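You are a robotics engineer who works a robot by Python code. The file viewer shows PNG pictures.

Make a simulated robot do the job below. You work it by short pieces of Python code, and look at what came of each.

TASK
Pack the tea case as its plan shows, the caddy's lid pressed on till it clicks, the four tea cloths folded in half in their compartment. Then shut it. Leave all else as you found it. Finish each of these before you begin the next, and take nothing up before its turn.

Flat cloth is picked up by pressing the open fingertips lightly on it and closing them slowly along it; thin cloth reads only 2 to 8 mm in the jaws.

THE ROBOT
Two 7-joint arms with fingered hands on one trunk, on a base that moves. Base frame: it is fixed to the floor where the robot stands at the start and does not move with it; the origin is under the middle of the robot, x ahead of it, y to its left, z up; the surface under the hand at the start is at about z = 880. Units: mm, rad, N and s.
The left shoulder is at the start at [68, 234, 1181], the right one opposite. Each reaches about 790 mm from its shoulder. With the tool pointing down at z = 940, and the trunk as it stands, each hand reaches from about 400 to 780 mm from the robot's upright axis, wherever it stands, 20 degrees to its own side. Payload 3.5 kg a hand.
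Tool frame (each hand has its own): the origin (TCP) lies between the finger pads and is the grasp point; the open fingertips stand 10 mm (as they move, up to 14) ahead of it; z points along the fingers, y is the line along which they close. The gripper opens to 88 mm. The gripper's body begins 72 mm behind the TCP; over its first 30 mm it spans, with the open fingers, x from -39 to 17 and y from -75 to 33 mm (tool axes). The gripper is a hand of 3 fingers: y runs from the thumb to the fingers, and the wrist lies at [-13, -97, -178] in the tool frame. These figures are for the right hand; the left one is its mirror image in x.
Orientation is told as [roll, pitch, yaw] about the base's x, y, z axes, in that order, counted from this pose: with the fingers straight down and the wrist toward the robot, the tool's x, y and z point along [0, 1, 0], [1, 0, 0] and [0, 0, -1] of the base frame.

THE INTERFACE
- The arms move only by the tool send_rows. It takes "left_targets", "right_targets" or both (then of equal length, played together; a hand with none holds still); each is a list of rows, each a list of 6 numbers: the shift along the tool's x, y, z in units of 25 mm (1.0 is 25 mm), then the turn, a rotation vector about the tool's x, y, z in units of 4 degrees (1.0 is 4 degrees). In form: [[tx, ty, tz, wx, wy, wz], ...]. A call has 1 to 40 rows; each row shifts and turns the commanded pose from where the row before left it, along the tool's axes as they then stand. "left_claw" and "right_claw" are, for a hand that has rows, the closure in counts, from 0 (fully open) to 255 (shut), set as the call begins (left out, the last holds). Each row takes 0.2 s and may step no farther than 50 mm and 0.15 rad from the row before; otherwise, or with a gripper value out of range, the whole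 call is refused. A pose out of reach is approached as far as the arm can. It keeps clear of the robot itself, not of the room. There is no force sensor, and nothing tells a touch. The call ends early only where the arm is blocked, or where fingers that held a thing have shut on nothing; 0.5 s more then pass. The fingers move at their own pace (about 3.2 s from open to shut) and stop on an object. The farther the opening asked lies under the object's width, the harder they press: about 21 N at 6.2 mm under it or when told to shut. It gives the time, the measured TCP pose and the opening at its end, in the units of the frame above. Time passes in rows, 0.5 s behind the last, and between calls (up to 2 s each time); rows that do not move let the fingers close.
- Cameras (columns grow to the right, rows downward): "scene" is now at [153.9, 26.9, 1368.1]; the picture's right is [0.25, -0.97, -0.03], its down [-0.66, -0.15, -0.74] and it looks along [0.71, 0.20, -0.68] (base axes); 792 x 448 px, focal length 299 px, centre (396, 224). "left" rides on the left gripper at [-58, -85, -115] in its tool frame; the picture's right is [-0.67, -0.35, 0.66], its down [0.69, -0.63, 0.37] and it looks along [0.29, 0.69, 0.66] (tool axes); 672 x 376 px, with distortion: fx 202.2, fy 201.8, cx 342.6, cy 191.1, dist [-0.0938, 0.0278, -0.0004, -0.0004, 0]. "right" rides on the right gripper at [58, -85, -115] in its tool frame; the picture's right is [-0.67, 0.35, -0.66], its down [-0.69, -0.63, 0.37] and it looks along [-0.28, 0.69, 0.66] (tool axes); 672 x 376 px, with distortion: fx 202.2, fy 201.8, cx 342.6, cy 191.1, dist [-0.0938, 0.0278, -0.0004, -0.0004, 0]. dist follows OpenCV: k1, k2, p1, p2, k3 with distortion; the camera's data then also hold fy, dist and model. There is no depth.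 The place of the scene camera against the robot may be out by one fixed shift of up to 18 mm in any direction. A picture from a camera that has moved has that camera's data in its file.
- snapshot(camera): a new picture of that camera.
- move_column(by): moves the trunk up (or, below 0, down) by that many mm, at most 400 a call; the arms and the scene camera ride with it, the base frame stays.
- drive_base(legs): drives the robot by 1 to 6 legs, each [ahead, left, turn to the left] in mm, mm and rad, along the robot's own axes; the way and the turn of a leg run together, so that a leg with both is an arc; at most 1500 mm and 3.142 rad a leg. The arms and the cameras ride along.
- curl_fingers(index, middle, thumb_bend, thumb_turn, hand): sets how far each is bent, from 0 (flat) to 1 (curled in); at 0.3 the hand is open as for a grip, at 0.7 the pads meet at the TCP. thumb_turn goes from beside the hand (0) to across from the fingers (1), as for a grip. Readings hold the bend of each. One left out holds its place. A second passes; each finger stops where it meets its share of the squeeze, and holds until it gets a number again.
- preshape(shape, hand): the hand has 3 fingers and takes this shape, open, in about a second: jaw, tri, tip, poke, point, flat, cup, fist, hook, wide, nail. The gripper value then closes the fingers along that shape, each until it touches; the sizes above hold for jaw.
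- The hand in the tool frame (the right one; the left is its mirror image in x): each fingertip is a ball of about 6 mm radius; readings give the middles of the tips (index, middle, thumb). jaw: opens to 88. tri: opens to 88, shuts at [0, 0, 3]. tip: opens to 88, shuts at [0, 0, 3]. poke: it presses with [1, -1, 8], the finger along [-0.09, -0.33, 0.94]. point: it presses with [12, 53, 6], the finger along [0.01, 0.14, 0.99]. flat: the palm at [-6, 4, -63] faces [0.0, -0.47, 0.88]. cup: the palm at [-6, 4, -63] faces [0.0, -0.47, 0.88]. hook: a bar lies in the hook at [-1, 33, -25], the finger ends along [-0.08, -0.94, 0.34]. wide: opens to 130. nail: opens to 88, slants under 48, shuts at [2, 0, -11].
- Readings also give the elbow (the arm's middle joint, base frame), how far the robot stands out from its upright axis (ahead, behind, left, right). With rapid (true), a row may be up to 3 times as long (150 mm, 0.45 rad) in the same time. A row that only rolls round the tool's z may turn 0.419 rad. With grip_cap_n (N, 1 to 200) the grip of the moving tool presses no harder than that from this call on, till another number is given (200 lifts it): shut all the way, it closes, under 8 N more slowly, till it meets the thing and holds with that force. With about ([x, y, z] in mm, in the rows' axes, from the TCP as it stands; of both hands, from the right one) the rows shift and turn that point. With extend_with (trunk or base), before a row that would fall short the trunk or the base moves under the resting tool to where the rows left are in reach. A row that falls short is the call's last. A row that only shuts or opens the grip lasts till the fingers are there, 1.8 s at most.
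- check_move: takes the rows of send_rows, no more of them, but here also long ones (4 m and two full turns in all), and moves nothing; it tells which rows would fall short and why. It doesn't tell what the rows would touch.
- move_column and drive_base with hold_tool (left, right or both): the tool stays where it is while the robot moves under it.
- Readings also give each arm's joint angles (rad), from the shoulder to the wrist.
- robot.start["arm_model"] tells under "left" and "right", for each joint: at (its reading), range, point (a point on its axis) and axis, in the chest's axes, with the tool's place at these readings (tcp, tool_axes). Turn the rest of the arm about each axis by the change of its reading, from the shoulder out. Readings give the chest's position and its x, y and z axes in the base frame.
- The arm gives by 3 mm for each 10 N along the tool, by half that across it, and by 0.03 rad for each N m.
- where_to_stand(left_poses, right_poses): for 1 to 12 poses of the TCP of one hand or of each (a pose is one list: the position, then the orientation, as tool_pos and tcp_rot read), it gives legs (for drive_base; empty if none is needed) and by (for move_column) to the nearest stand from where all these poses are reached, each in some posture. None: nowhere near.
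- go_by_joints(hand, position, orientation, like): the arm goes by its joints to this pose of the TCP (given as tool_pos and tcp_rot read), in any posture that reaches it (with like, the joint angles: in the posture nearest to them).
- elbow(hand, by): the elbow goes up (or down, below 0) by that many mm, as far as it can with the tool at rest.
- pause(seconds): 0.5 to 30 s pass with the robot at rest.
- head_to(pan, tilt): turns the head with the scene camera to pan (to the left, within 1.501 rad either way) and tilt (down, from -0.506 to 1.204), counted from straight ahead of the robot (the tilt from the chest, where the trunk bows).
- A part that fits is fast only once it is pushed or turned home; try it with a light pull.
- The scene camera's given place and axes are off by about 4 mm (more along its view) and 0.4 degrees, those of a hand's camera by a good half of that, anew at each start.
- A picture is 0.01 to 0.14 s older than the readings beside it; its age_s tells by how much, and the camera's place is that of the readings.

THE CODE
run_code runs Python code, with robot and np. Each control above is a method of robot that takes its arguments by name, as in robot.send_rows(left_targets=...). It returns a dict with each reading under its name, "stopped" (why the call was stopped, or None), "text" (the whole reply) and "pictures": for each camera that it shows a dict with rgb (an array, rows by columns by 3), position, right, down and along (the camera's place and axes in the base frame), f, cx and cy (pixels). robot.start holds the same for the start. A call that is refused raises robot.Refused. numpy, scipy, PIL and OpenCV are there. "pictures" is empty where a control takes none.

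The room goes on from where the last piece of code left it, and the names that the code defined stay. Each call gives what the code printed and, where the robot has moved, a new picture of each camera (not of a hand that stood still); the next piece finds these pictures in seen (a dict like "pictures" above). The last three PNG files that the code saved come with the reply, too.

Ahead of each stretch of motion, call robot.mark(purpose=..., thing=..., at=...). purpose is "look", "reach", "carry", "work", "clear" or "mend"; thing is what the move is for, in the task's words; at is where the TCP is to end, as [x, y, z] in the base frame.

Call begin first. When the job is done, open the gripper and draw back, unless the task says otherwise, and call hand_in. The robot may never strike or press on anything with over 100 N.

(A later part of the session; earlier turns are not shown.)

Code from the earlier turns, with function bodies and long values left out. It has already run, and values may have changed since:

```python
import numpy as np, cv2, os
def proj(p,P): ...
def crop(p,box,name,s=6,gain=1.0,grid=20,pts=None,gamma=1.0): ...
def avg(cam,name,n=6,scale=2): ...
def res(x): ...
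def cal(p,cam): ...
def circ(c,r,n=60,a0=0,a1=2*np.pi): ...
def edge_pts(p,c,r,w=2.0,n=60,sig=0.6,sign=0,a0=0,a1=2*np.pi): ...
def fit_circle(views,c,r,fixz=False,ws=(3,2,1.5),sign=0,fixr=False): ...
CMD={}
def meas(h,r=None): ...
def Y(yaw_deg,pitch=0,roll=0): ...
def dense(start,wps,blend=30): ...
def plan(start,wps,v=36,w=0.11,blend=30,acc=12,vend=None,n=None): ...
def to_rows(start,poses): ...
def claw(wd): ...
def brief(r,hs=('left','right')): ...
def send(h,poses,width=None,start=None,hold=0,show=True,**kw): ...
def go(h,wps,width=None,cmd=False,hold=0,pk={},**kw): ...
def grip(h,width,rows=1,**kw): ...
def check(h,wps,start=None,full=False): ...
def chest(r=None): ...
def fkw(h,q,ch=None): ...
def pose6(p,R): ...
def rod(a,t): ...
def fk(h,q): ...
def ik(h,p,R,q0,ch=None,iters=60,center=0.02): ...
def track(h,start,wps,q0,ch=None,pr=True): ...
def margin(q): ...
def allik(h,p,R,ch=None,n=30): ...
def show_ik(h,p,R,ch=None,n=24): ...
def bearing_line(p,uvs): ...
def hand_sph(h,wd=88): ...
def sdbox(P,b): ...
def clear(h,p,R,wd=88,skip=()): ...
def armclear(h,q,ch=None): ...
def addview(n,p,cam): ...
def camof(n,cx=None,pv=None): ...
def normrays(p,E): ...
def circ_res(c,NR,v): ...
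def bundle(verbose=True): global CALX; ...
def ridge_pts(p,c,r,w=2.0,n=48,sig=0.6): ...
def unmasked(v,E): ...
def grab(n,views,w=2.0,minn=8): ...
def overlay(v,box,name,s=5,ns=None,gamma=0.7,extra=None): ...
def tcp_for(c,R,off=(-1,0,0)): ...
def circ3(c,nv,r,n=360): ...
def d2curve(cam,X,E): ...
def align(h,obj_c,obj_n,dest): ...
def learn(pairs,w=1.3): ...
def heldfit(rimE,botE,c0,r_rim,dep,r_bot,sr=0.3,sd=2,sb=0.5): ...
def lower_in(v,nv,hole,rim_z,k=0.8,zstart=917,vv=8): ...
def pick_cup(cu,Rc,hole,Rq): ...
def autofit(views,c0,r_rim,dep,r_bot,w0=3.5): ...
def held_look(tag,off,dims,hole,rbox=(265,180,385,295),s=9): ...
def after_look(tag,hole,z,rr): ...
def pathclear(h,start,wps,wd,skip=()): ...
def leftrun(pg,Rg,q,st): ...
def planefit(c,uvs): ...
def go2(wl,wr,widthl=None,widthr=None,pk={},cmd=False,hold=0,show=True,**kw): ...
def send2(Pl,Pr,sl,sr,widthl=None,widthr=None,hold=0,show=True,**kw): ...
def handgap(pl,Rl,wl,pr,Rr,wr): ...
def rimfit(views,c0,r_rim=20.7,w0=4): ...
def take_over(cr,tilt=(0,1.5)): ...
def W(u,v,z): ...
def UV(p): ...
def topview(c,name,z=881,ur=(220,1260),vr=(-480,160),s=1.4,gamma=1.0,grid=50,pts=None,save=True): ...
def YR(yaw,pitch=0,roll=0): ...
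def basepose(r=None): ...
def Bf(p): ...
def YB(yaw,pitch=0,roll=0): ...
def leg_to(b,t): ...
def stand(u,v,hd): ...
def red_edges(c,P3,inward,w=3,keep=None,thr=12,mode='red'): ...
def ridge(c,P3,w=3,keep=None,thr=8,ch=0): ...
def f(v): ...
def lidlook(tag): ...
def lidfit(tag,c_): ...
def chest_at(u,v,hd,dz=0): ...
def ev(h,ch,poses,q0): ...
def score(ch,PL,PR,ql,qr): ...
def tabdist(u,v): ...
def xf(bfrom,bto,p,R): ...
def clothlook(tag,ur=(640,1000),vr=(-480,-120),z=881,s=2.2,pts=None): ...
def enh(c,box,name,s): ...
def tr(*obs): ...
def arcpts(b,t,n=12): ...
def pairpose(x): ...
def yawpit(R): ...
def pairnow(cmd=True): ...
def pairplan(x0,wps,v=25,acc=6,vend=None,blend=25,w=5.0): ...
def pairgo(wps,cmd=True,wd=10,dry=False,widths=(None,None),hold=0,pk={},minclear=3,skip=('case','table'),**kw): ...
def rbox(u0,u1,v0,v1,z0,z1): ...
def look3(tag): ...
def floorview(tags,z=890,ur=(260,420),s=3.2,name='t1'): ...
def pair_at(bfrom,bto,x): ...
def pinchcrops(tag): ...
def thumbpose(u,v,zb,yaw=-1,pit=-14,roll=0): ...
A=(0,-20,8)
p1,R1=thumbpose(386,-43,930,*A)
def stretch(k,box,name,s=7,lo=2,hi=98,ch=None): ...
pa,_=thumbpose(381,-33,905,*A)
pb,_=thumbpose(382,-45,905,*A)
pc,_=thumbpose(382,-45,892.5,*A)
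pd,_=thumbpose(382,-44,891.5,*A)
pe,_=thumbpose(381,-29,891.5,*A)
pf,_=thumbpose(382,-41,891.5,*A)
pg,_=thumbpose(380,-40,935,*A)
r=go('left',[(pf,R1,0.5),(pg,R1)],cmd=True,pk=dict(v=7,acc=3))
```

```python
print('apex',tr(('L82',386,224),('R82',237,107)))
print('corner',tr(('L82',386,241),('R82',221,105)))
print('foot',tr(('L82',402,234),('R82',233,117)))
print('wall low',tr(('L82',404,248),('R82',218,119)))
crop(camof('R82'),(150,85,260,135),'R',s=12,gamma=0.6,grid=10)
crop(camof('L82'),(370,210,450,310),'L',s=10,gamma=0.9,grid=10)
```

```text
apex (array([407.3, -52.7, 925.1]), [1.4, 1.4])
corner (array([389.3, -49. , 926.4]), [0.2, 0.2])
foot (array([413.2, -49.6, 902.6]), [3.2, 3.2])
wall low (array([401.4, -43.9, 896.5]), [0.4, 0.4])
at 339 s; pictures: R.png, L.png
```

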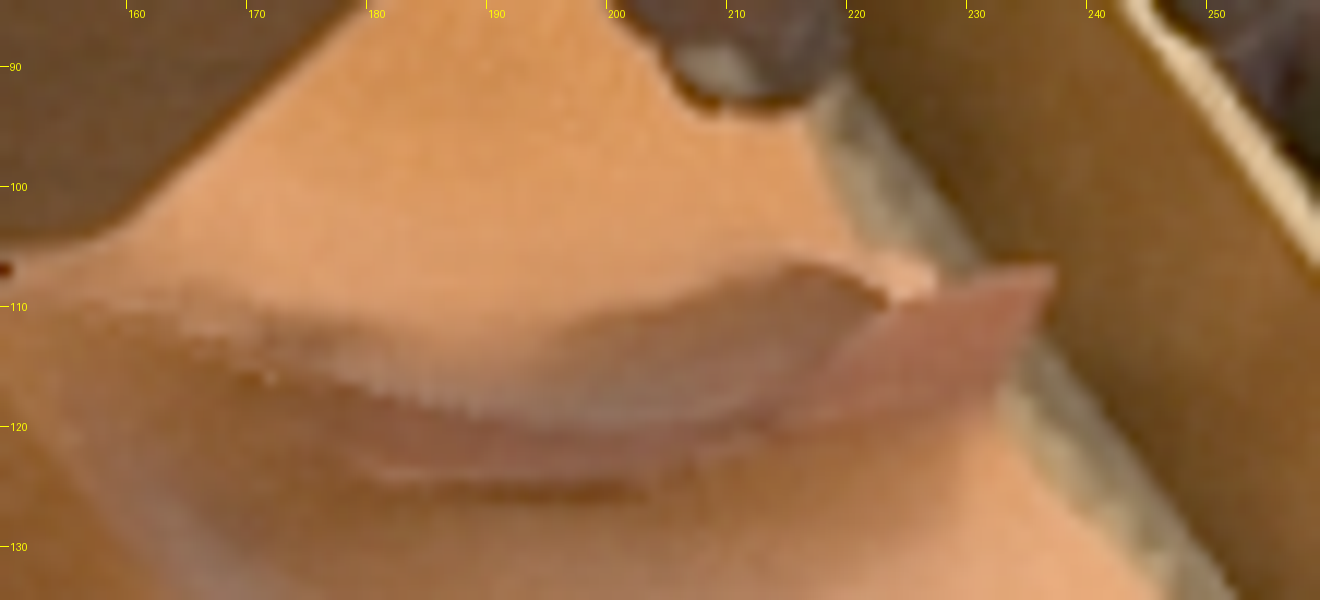

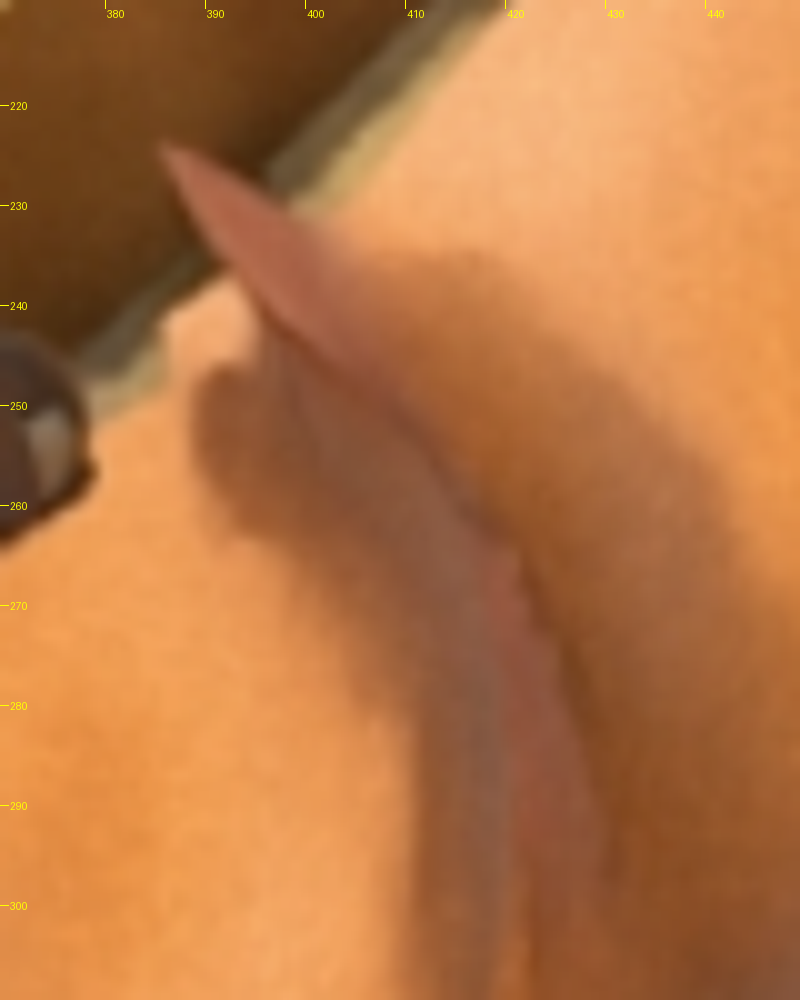

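```python
print(UV(CMD['left'][0]),UV(CMD['right'][0]))
for yaw,pit,roll in [(65,0,0),(75,0,0),(65,-10,0),(65,5,0)]:
    Rp=YR(yaw,pit,roll); pp=W(402,-50,915)
    wl=[(W(400,-49,952),Rp,10),(pp,Rp)]
    print(yaw,pit,{k:v for k,v in clear('left',pp,Rp,25,('case','table')).items() if v<60}); check('left',wl,CMD['left'])
Rr_=YR(40,-10,0); pr_=W(380,-350,1010)
print(handgap(pp,YR(65,0,0),25,pr_,Rr_,25)); check('right',[(pr_,Rr_)],CMD['right'])
```

```text
[397.962 -40.972 949.542] [ 345.  -210.5  985. ]
65 0 {'lid': 46.5, 'pot': 41.4, 'w_div': 16.7, 'w_rear': 37.5}
every row is in reach
left fingertips at the last pose, as now bent (base frame): [[411.0, -58.0, 911.0], [399.0, -51.0, 912.0], [389.0, -90.0, 912.0]]
75 0 {'lid': 46.5, 'pot': 45.0, 'w_div': 20.6, 'w_rear': 37.5}
every row is in reach
left fingertips at the last pose, as now bent (base frame): [[408.0, -56.0, 911.0], [395.0, -51.0, 912.0], [392.0, -92.0, 912.0]]
65 -10 {'lid': 51.7, 'pot': 46.0, 'w_div': 18.2, 'w_rear': 41.5}
left hand would fall short: row 2 (row 2: the arm would meet the other arm; short by 12.0 mm and 0.0 rad; the last pose is in reach with the trunk moved by -50.0 mm; with extend_with the robot looks for a place from which the rows are in reach)
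left fingertips at the last pose, as now bent (base frame): [[411.0, -58.0, 914.0], [399.0, -51.0, 915.0], [390.0, -90.0, 908.0]]
65 5 {'lid': 44.0, 'pot': 38.9, 'w_div': 15.7, 'w_rear': 34.7}
every row is in reach
left fingertips at the last pose, as now bent (base frame): [[411.0, -58.0, 909.0], [399.0, -52.0, 910.0], [389.0, -90.0, 914.0]]
146.45984894544722
every row is in reach
right fingertips at the last pose, as now bent (base frame): [[372.0, -355.0, 1010.0], [380.0, -366.0, 1010.0], [344.0, -382.0, 1004.0]]
at 339 s; pictures: scene
```

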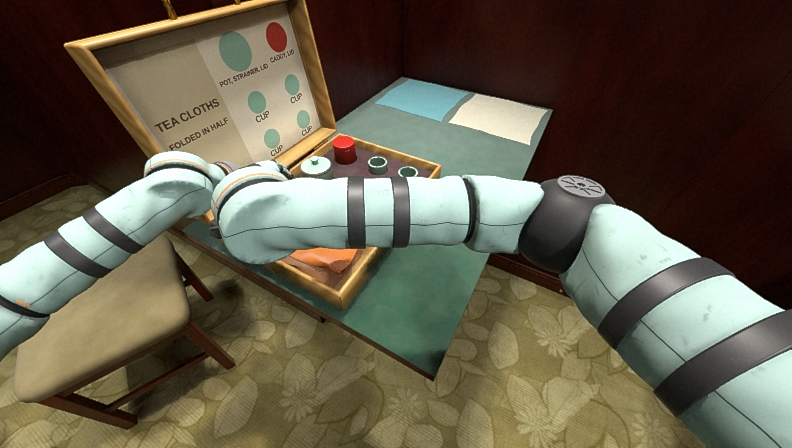

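```python
Rp=YR(75,0,0); pp=W(402,-50,915); Rr_=YR(55,-10,0); pr_=W(400,-345,1010)
wl=[(W(399,-45,956),YR(25,-10,4),20),(W(402,-51,950),Rp,10),(pp,Rp)]
wr=[(pr_,Rr_)]
Pl=plan(CMD['left'],wl,v=30,w=0.14,acc=10,vend=4); Pr=plan(CMD['right'],wr,v=36,w=0.14)
print(len(Pl),len(Pr)); Pr=Pr+[Pr[-1]]*(len(Pl)-len(Pr))
print(min(handgap(a[0],a[1],25,b[0],b[1],25) for a,b in zip(Pl,Pr)))
m={}
for p,R in Pl:
    for k,x_ in clear('left',p,R,25,('case','table')).items(): m[k]=min(m.get(k,1e9),x_)
print(m)
t=robot.check_move(left_targets=to_rows(CMD['left'],Pl),right_targets=to_rows(CMD['right'],Pr))['text']; print(t)
assert t.startswith('every') and min(m.values())>8
robot.mark(purpose='mend',thing='tea cloth (orange): lift the creased layer',at=list(pp))
r=send2(Pl,Pr,CMD['left'],CMD['right'])
look3('83')
def showviews(tag,P,half=(60,45),s=7,g=0.7):
    for k in 'HLR':
        c=camof(k+tag); q=proj(c,np.array([P]))[0]; H_,W_=c['rgb'].shape[:2]
        hx,hy=half if k!='H' else (half[0]*3//4,half[1]*3//4)
        x0=int(np.clip(q[0]-hx,0,W_-2*hx)); y0=int(np.clip(q[1]-hy,0,H_-2*hy))
        crop(c,(x0,y0,x0+2*hx,y0+2*hy),k,s=s if k!='H' else s*4//3,gamma=g,grid=10)
showviews('83',W(400,-45,915))
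```

```text
16 8
61.41824712198569
{'lid': 46.5, 'handle': 201.9, 'wall': 180.7, 'back': 764.8, 'pot': 41.0, 'w_near': 71.2, 'w_div': 20.6, 'w_front': 128.1, 'w_rear': 37.5}
every row is in reach
left fingertips at the last pose, as now bent (base frame): [[408.0, -56.0, 911.0], [395.0, -51.0, 912.0], [392.0, -91.0, 912.0]]
right fingertips at the last pose, as now bent (base frame): [[387.0, -348.0, 1010.0], [398.0, -357.0, 1010.0], [367.0, -381.0, 1004.0]]
t 343.3 stopped None
 left pos [397.4, -72.2, 914.7] rot [-0.1, 0.2, 71.9] w 25.8 elbow [78.0, -114.0, 1020.0] q [1.01, 0.5, -0.55, 1.4, 1.03, -2.25, 2.13]
 right pos [379.5, -366.2, 1010.0] rot [-0.4, -10.3, 51.7] w 25.1 elbow [401.0, -740.0, 1116.0] q [1.26, 0.83, -0.98, 2.19, 1.23, -1.67, 1.61]
 chest [-50.3, -536.5, 1165.9] base [-58.6, -543.2, 0.458]
at 343 s; pictures: scene, right, left, H.png, L.png, R.png
```

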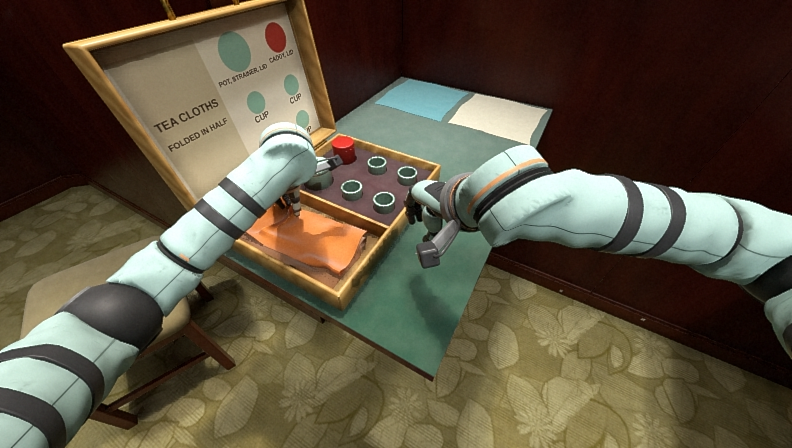

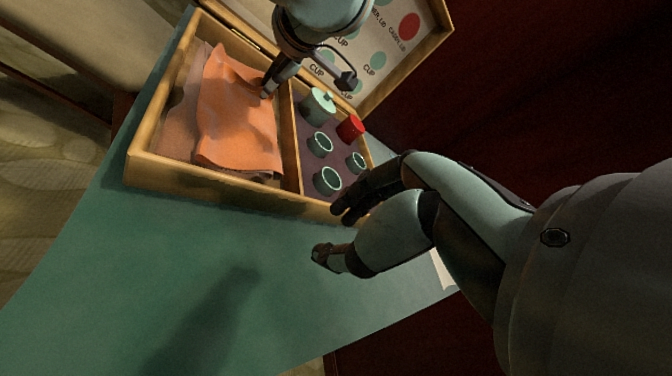

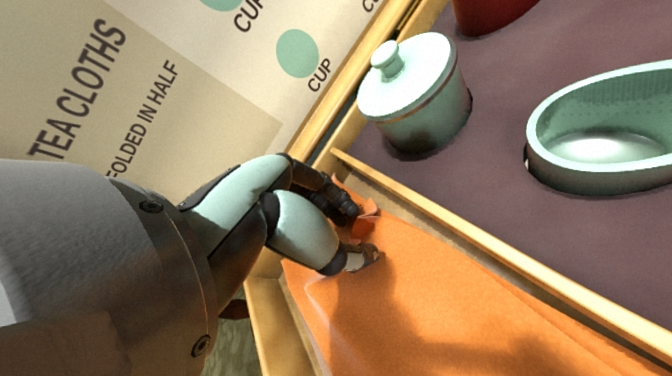

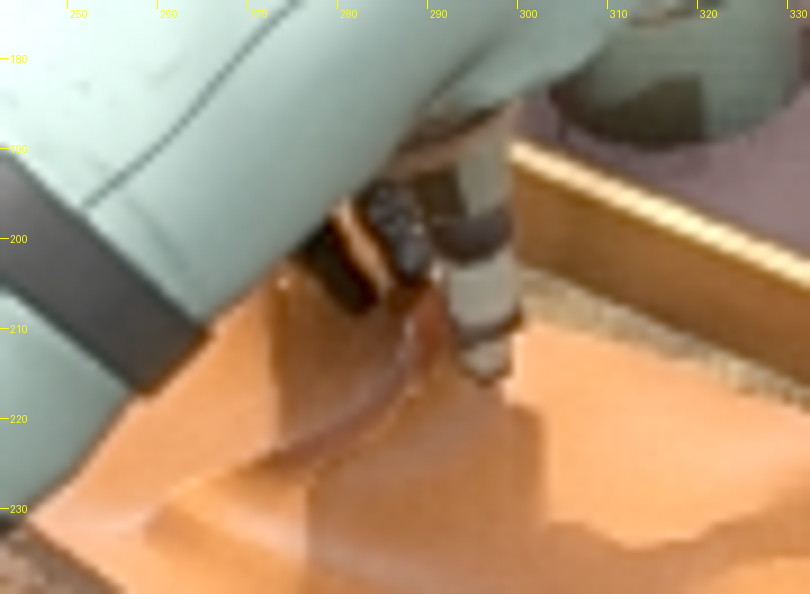

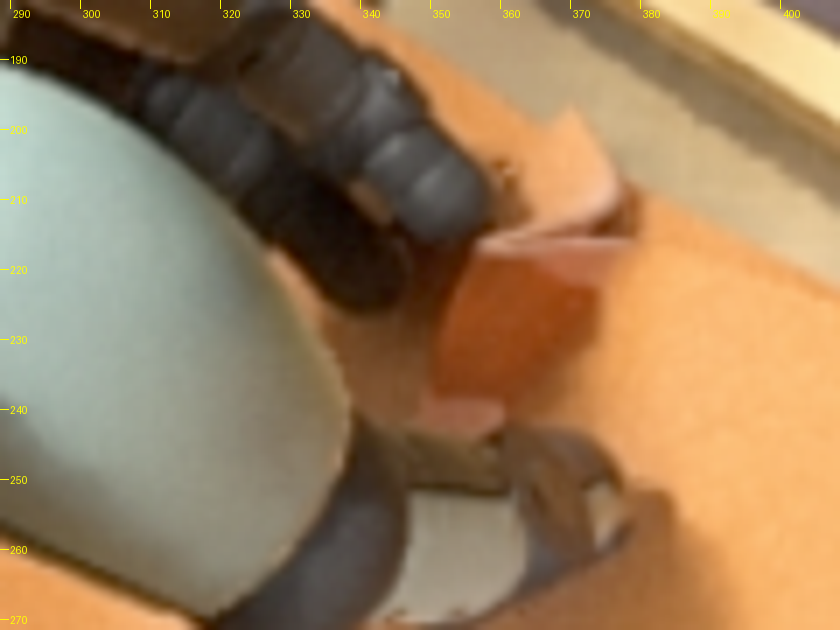

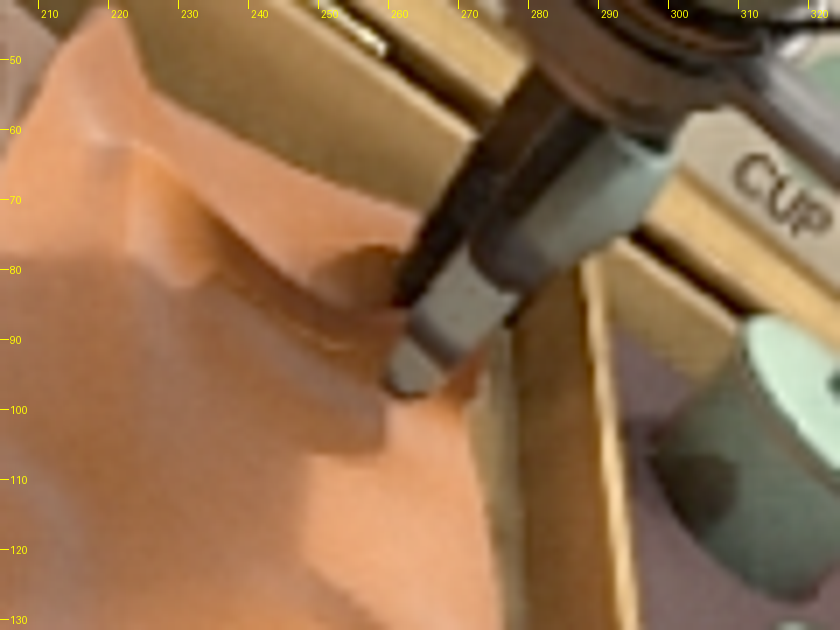

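```python
print('B',tr(('L83',357,216),('L82',386,224)),'D',tr(('L83',370,197),('L82',386,241)),'A',tr(('L83',378,217),('L82',402,234)))
robot.mark(purpose='mend',thing='tea cloth (orange): lift the creased layer',at=list(W(403,-46,945)))
r=go('left',[(W(405,-48,915),Rp)],cmd=True,width=0,hold=5,grip_cap_n=8)
print(r['left_width'],r['left_fingertips'])
look3('84'); showviews('84',W(400,-45,915))
```

```text
B (array([411.8, -50.2, 920.6]), [0.8, 0.8]) D (array([427. , -26.5, 893.9]), [0.5, 0.5]) A (array([417.7, -46.6, 894.5]), [0.5, 0.5])
t 344.9 stopped None
 left pos [400.6, -70.1, 915.0] rot [-0.1, 0.2, 71.9] w 0.0 elbow [81.0, -114.0, 1023.0] q [1.02, 0.5, -0.55, 1.38, 1.03, -2.23, 2.12]
 chest [-50.3, -536.6, 1165.9] base [-58.6, -543.2, 0.458]
0.0 [[-5.0, 3.1, 3.1], [9.4, 3.1, 4.1], [-0.3, -9.1, 4.1]]
at 345 s; pictures: scene, left, H.png, L.png, R.png
```

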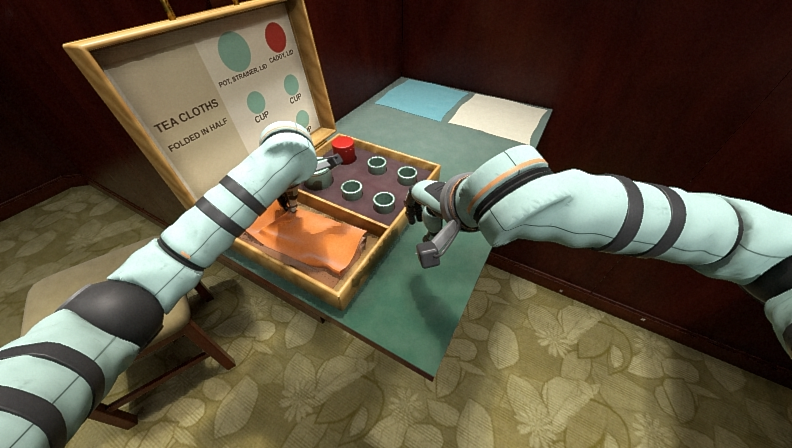

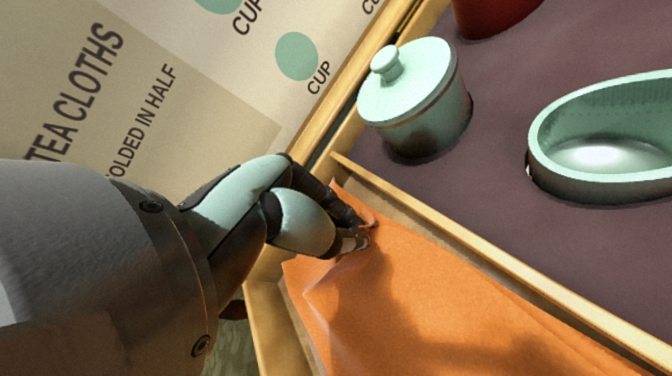

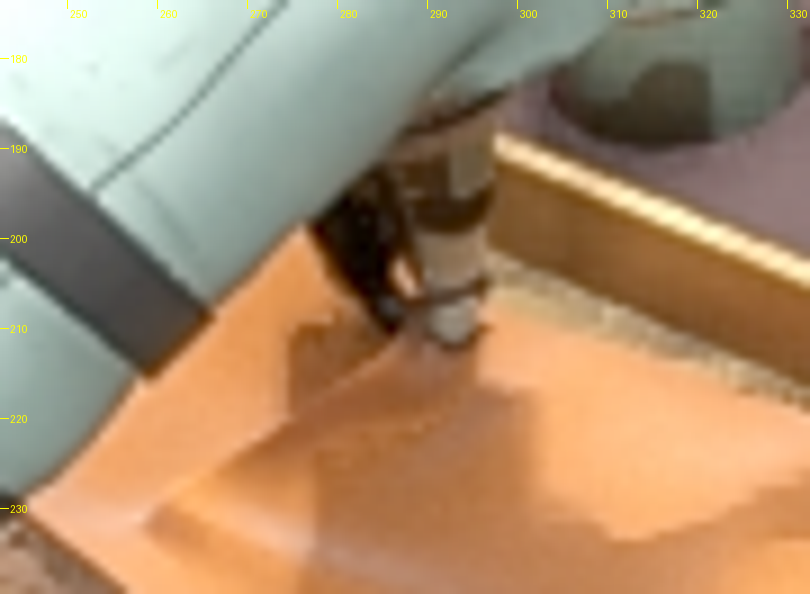

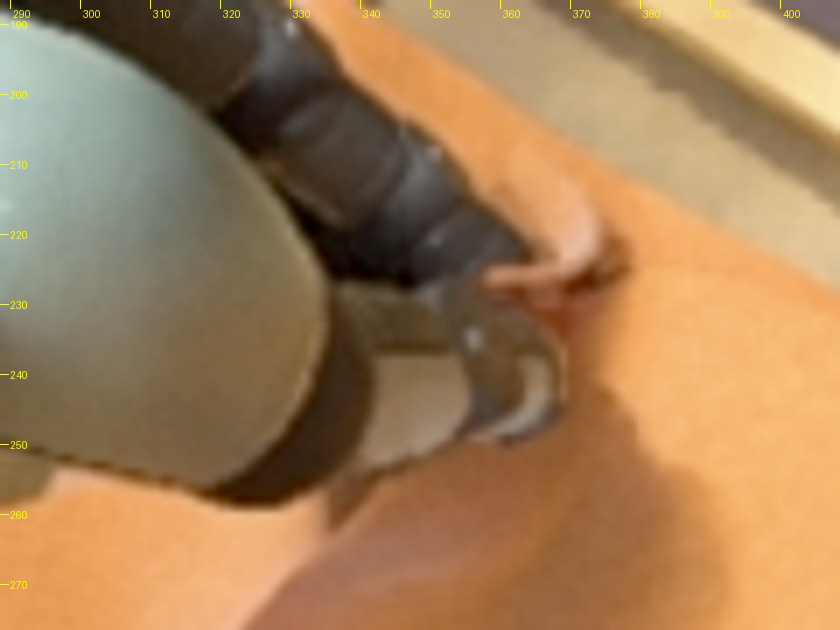

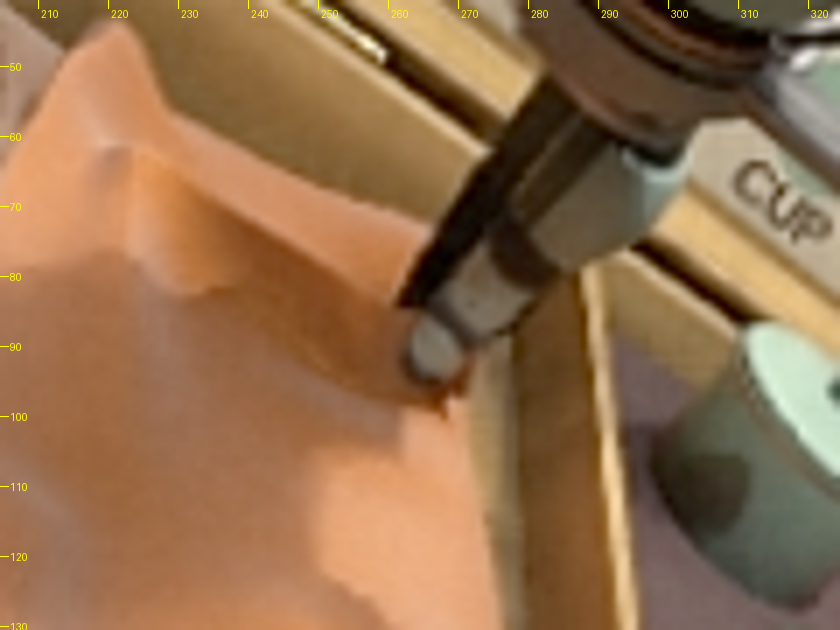

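```python
r=go('left',[(W(402,-45,935),Rp,8),(W(393,-38,953),Rp)],cmd=True,pk=dict(v=10,acc=5))
look3('85'); showviews('85',W(395,-35,935),half=(75,60),s=6)
```

```text
t 346.6 stopped None
 left pos [389.1, -59.3, 952.8] rot [-0.1, 0.2, 71.9] w 0.0 elbow [78.0, -105.0, 1033.0] q [1.04, 0.54, -0.49, 1.45, 1.13, -2.37, 2.15]
 chest [-50.6, -536.6, 1166.8] base [-58.6, -543.2, 0.458]
at 347 s; pictures: scene, left, H.png, L.png, R.png
```

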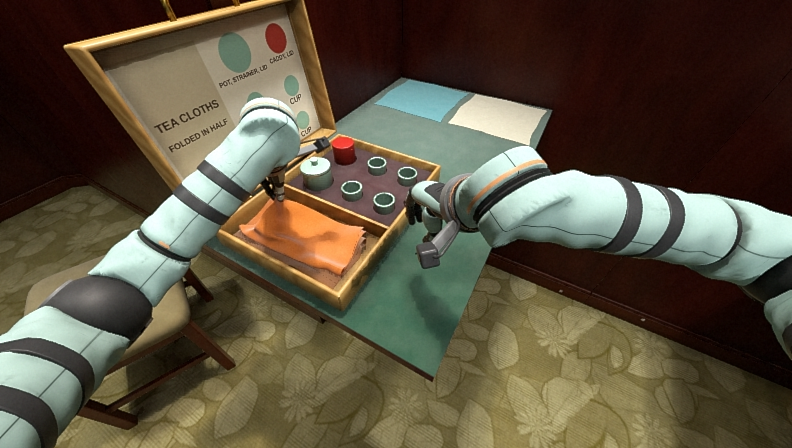

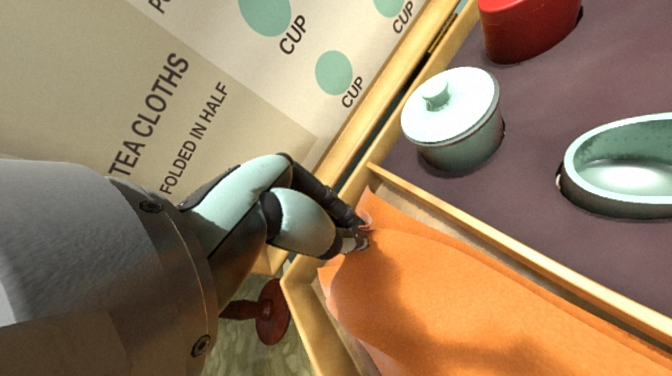

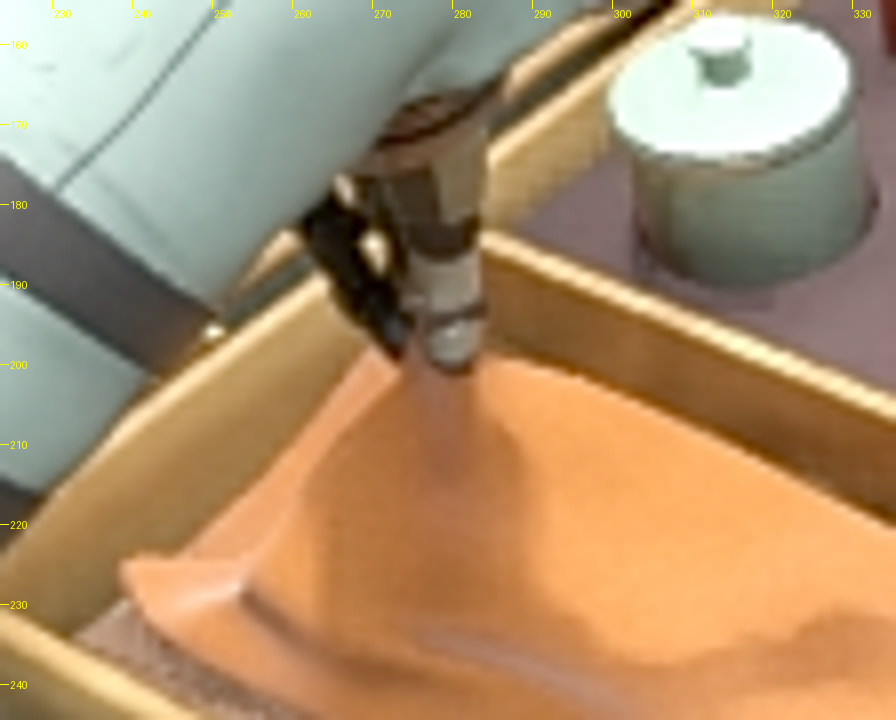

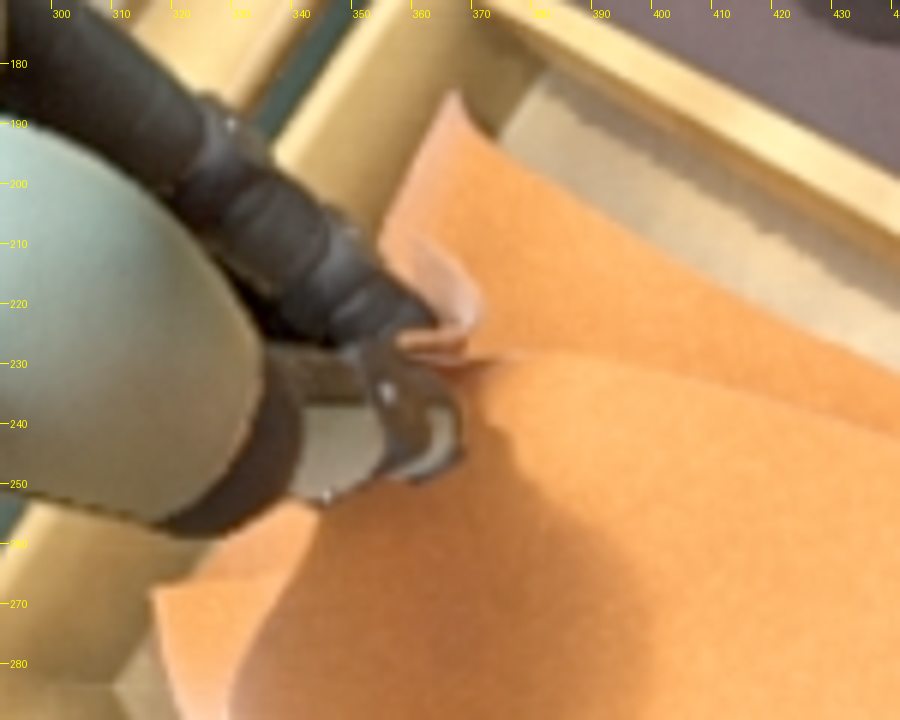

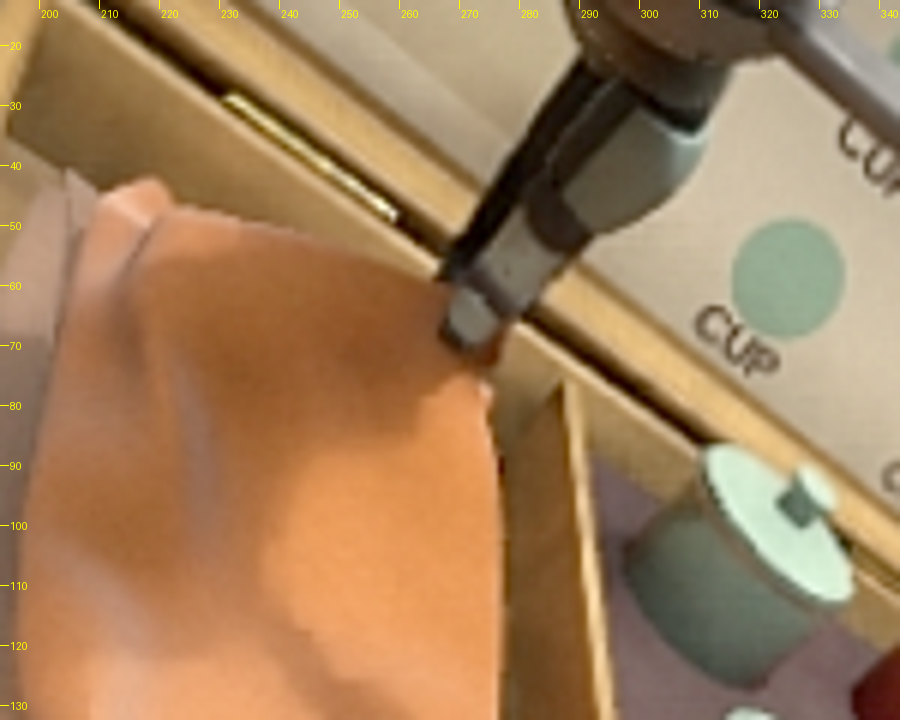

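```python
r=go('left',[(W(393,-37,954),Rp)],cmd=True,width=40,hold=6)
look3('86'); showviews('86',W(385,-35,915),half=(85,65),s=6)
```

```text
t 348.1 stopped None
 left pos [389.1, -58.2, 954.0] rot [-0.1, 0.2, 71.9] w 40.2 elbow [78.0, -104.0, 1034.0] q [1.04, 0.54, -0.48, 1.45, 1.13, -2.37, 2.15]
 chest [-50.6, -536.7, 1166.8] base [-58.6, -543.2, 0.458]
at 348 s; pictures: scene, left, H.png, L.png, R.png
```

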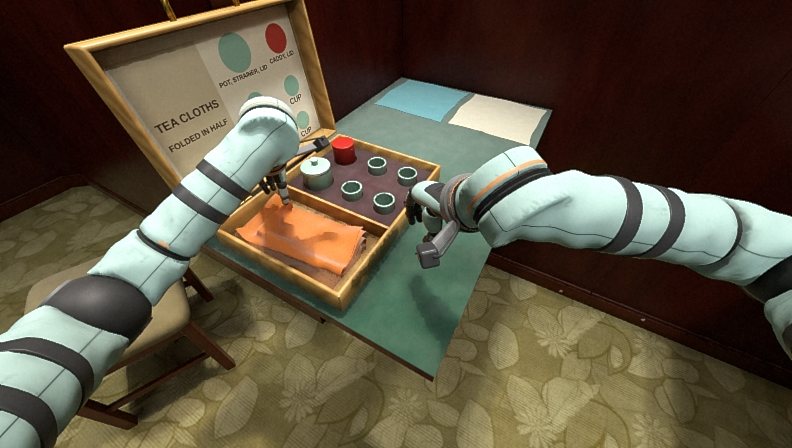

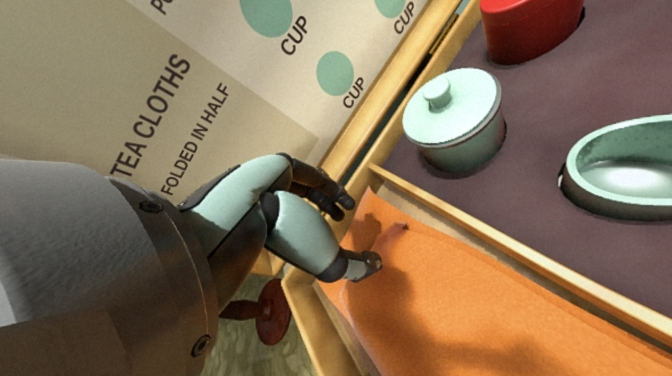

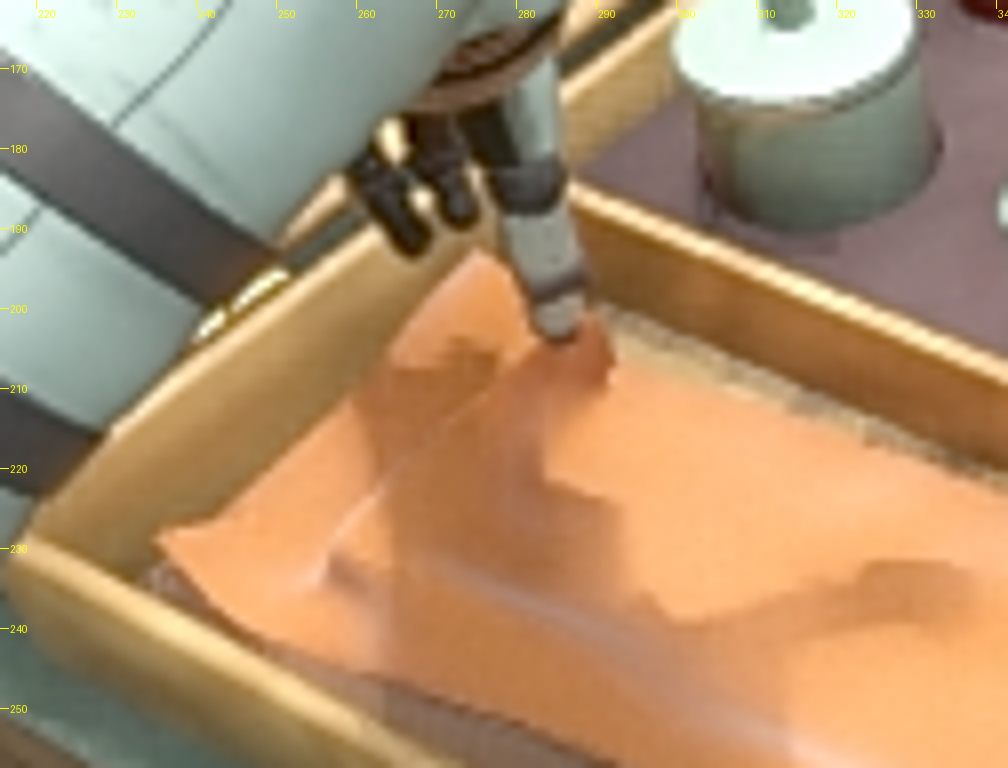

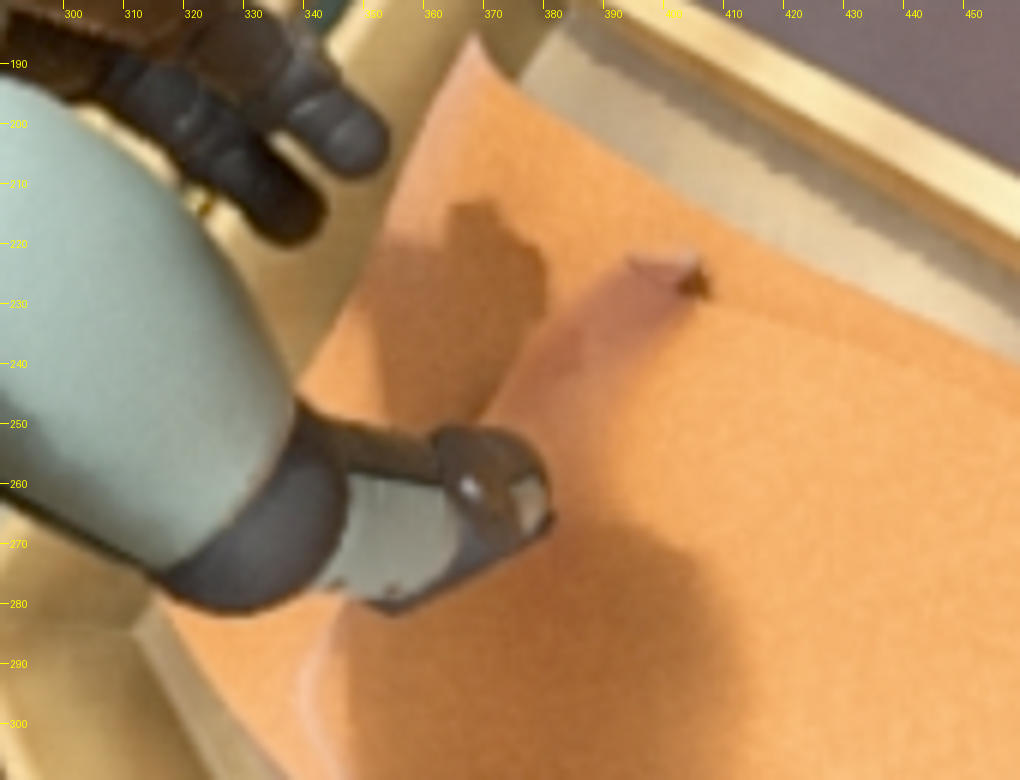

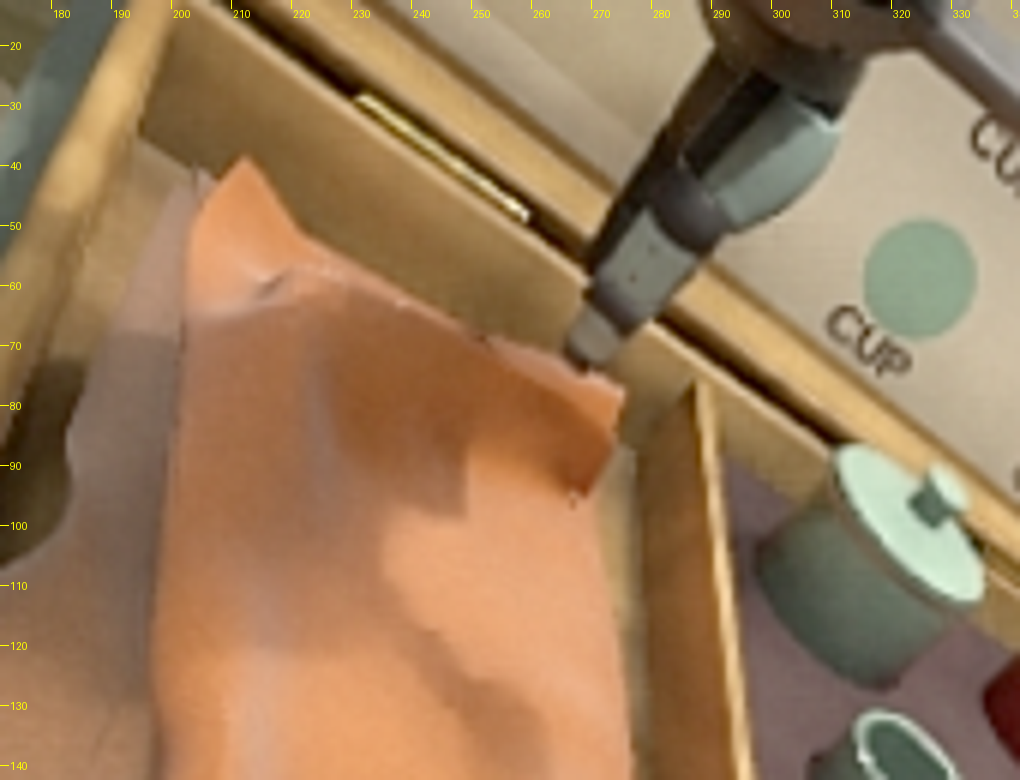

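```python
a=avg('left','l86',8,0); addview('L86',a,'left'); a=avg('right','r86',8,0); addview('R86',a,'right'); a=avg('scene','h86',8,0); addview('H86',a,'scene')
stretch('L86',(355,180,445,260),'L',s=11,lo=25,hi=90,ch=2)
crop(camof('L86'),(355,180,445,260),'t',s=11,gamma=1.3,grid=10)
crop(camof('H86'),(255,185,305,230),'H',s=18,gamma=1.2,grid=10)
print(tr(('L86',394,222.5),('R86',275.5,78),('H86',288.5,200.5)))
print(tr(('L86',407,229),('R86',268,96),('H86',291.5,209)))
print(tr(('L86',368.5,185),('H86',275,192.5)))
```

```text
(array([408.1, -44.4, 933.7]), [5.9, 5.7, 3.4])
(array([412.5, -39.6, 898.9]), [1.7, 1.3, 2.5])
(array([426.1,  21. , 909.4]), [0.8, 0.8])
at 348 s; pictures: L.png, t.png, H.png
```

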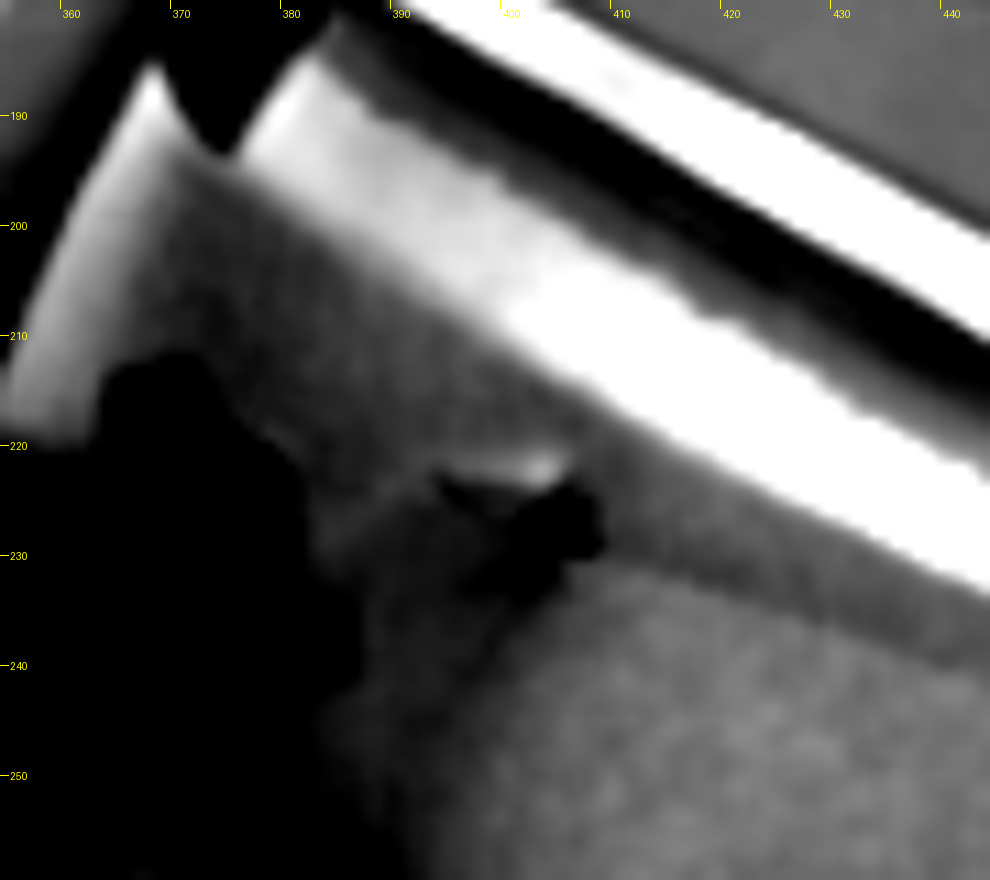

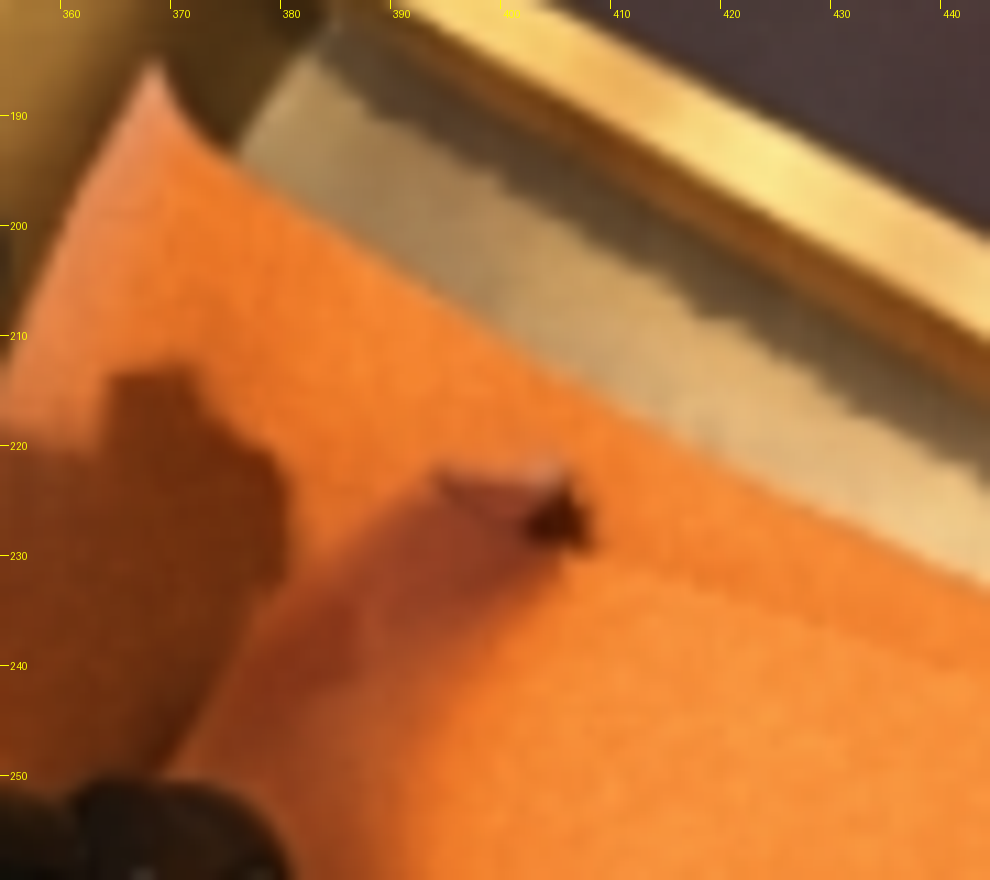

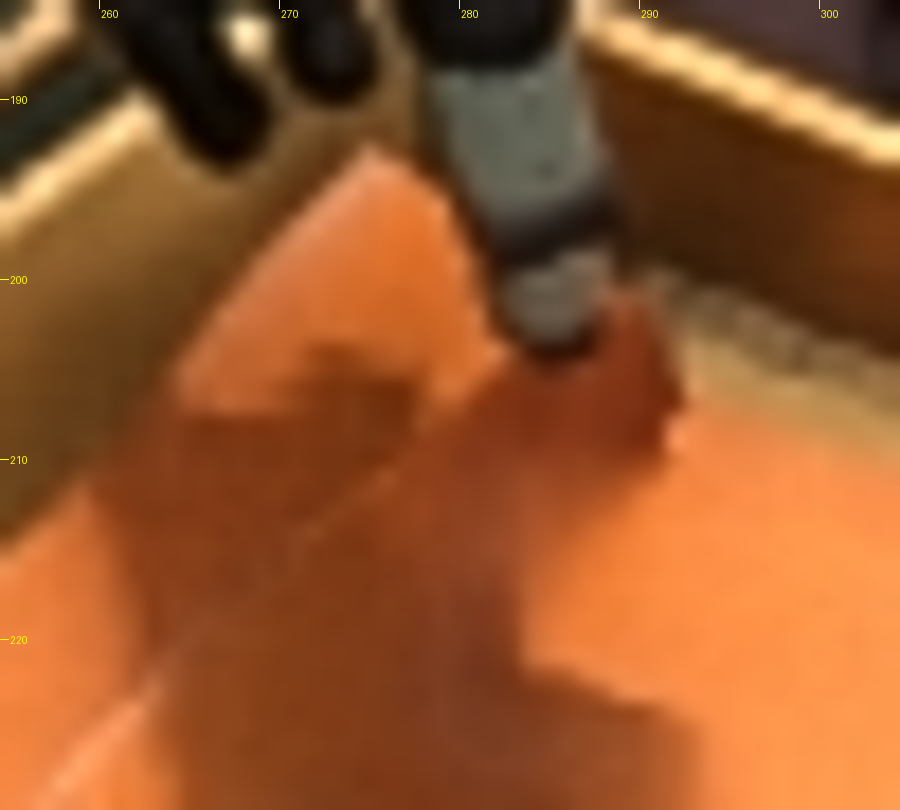

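```python
a=avg('left','l86',24,0); addview('L86',a,'left')
A_=a['rgb'].astype(float)
def hpview(k,box,name,s=9,sig=3,gain=900,ch=None,sm=0.7):
    a=camof(k)['rgb'].astype(float)+2; g=np.log(a.sum(2) if ch is None else a[...,ch]); g=cv2.GaussianBlur(g,(0,0),sm)
    m=cv2.medianBlur(g.astype(np.float32),5); hp=g-cv2.GaussianBlur(m,(0,0),sig)
    c=dict(rgb=np.repeat(np.clip(128+hp*gain,0,255)[...,None],3,2).astype(np.uint8)); crop(c,box,name,s=s,grid=10)
hpview('L86',(330,180,440,300),'L',gain=5000,sig=2)
g=cv2.GaussianBlur(A_[...,2]/A_[...,0],(0,0),0.7); c=dict(rgb=np.repeat(np.clip((g-0.22)/0.22*255,0,255)[...,None],3,2).astype(np.uint8)); crop(c,(330,180,440,300),'t',s=9,grid=10)
floorview(['H86','R86'],z=903,ur=(270,460),s=3)
```

```text
at 348 s; pictures: L.png, t.png, t1.png
```

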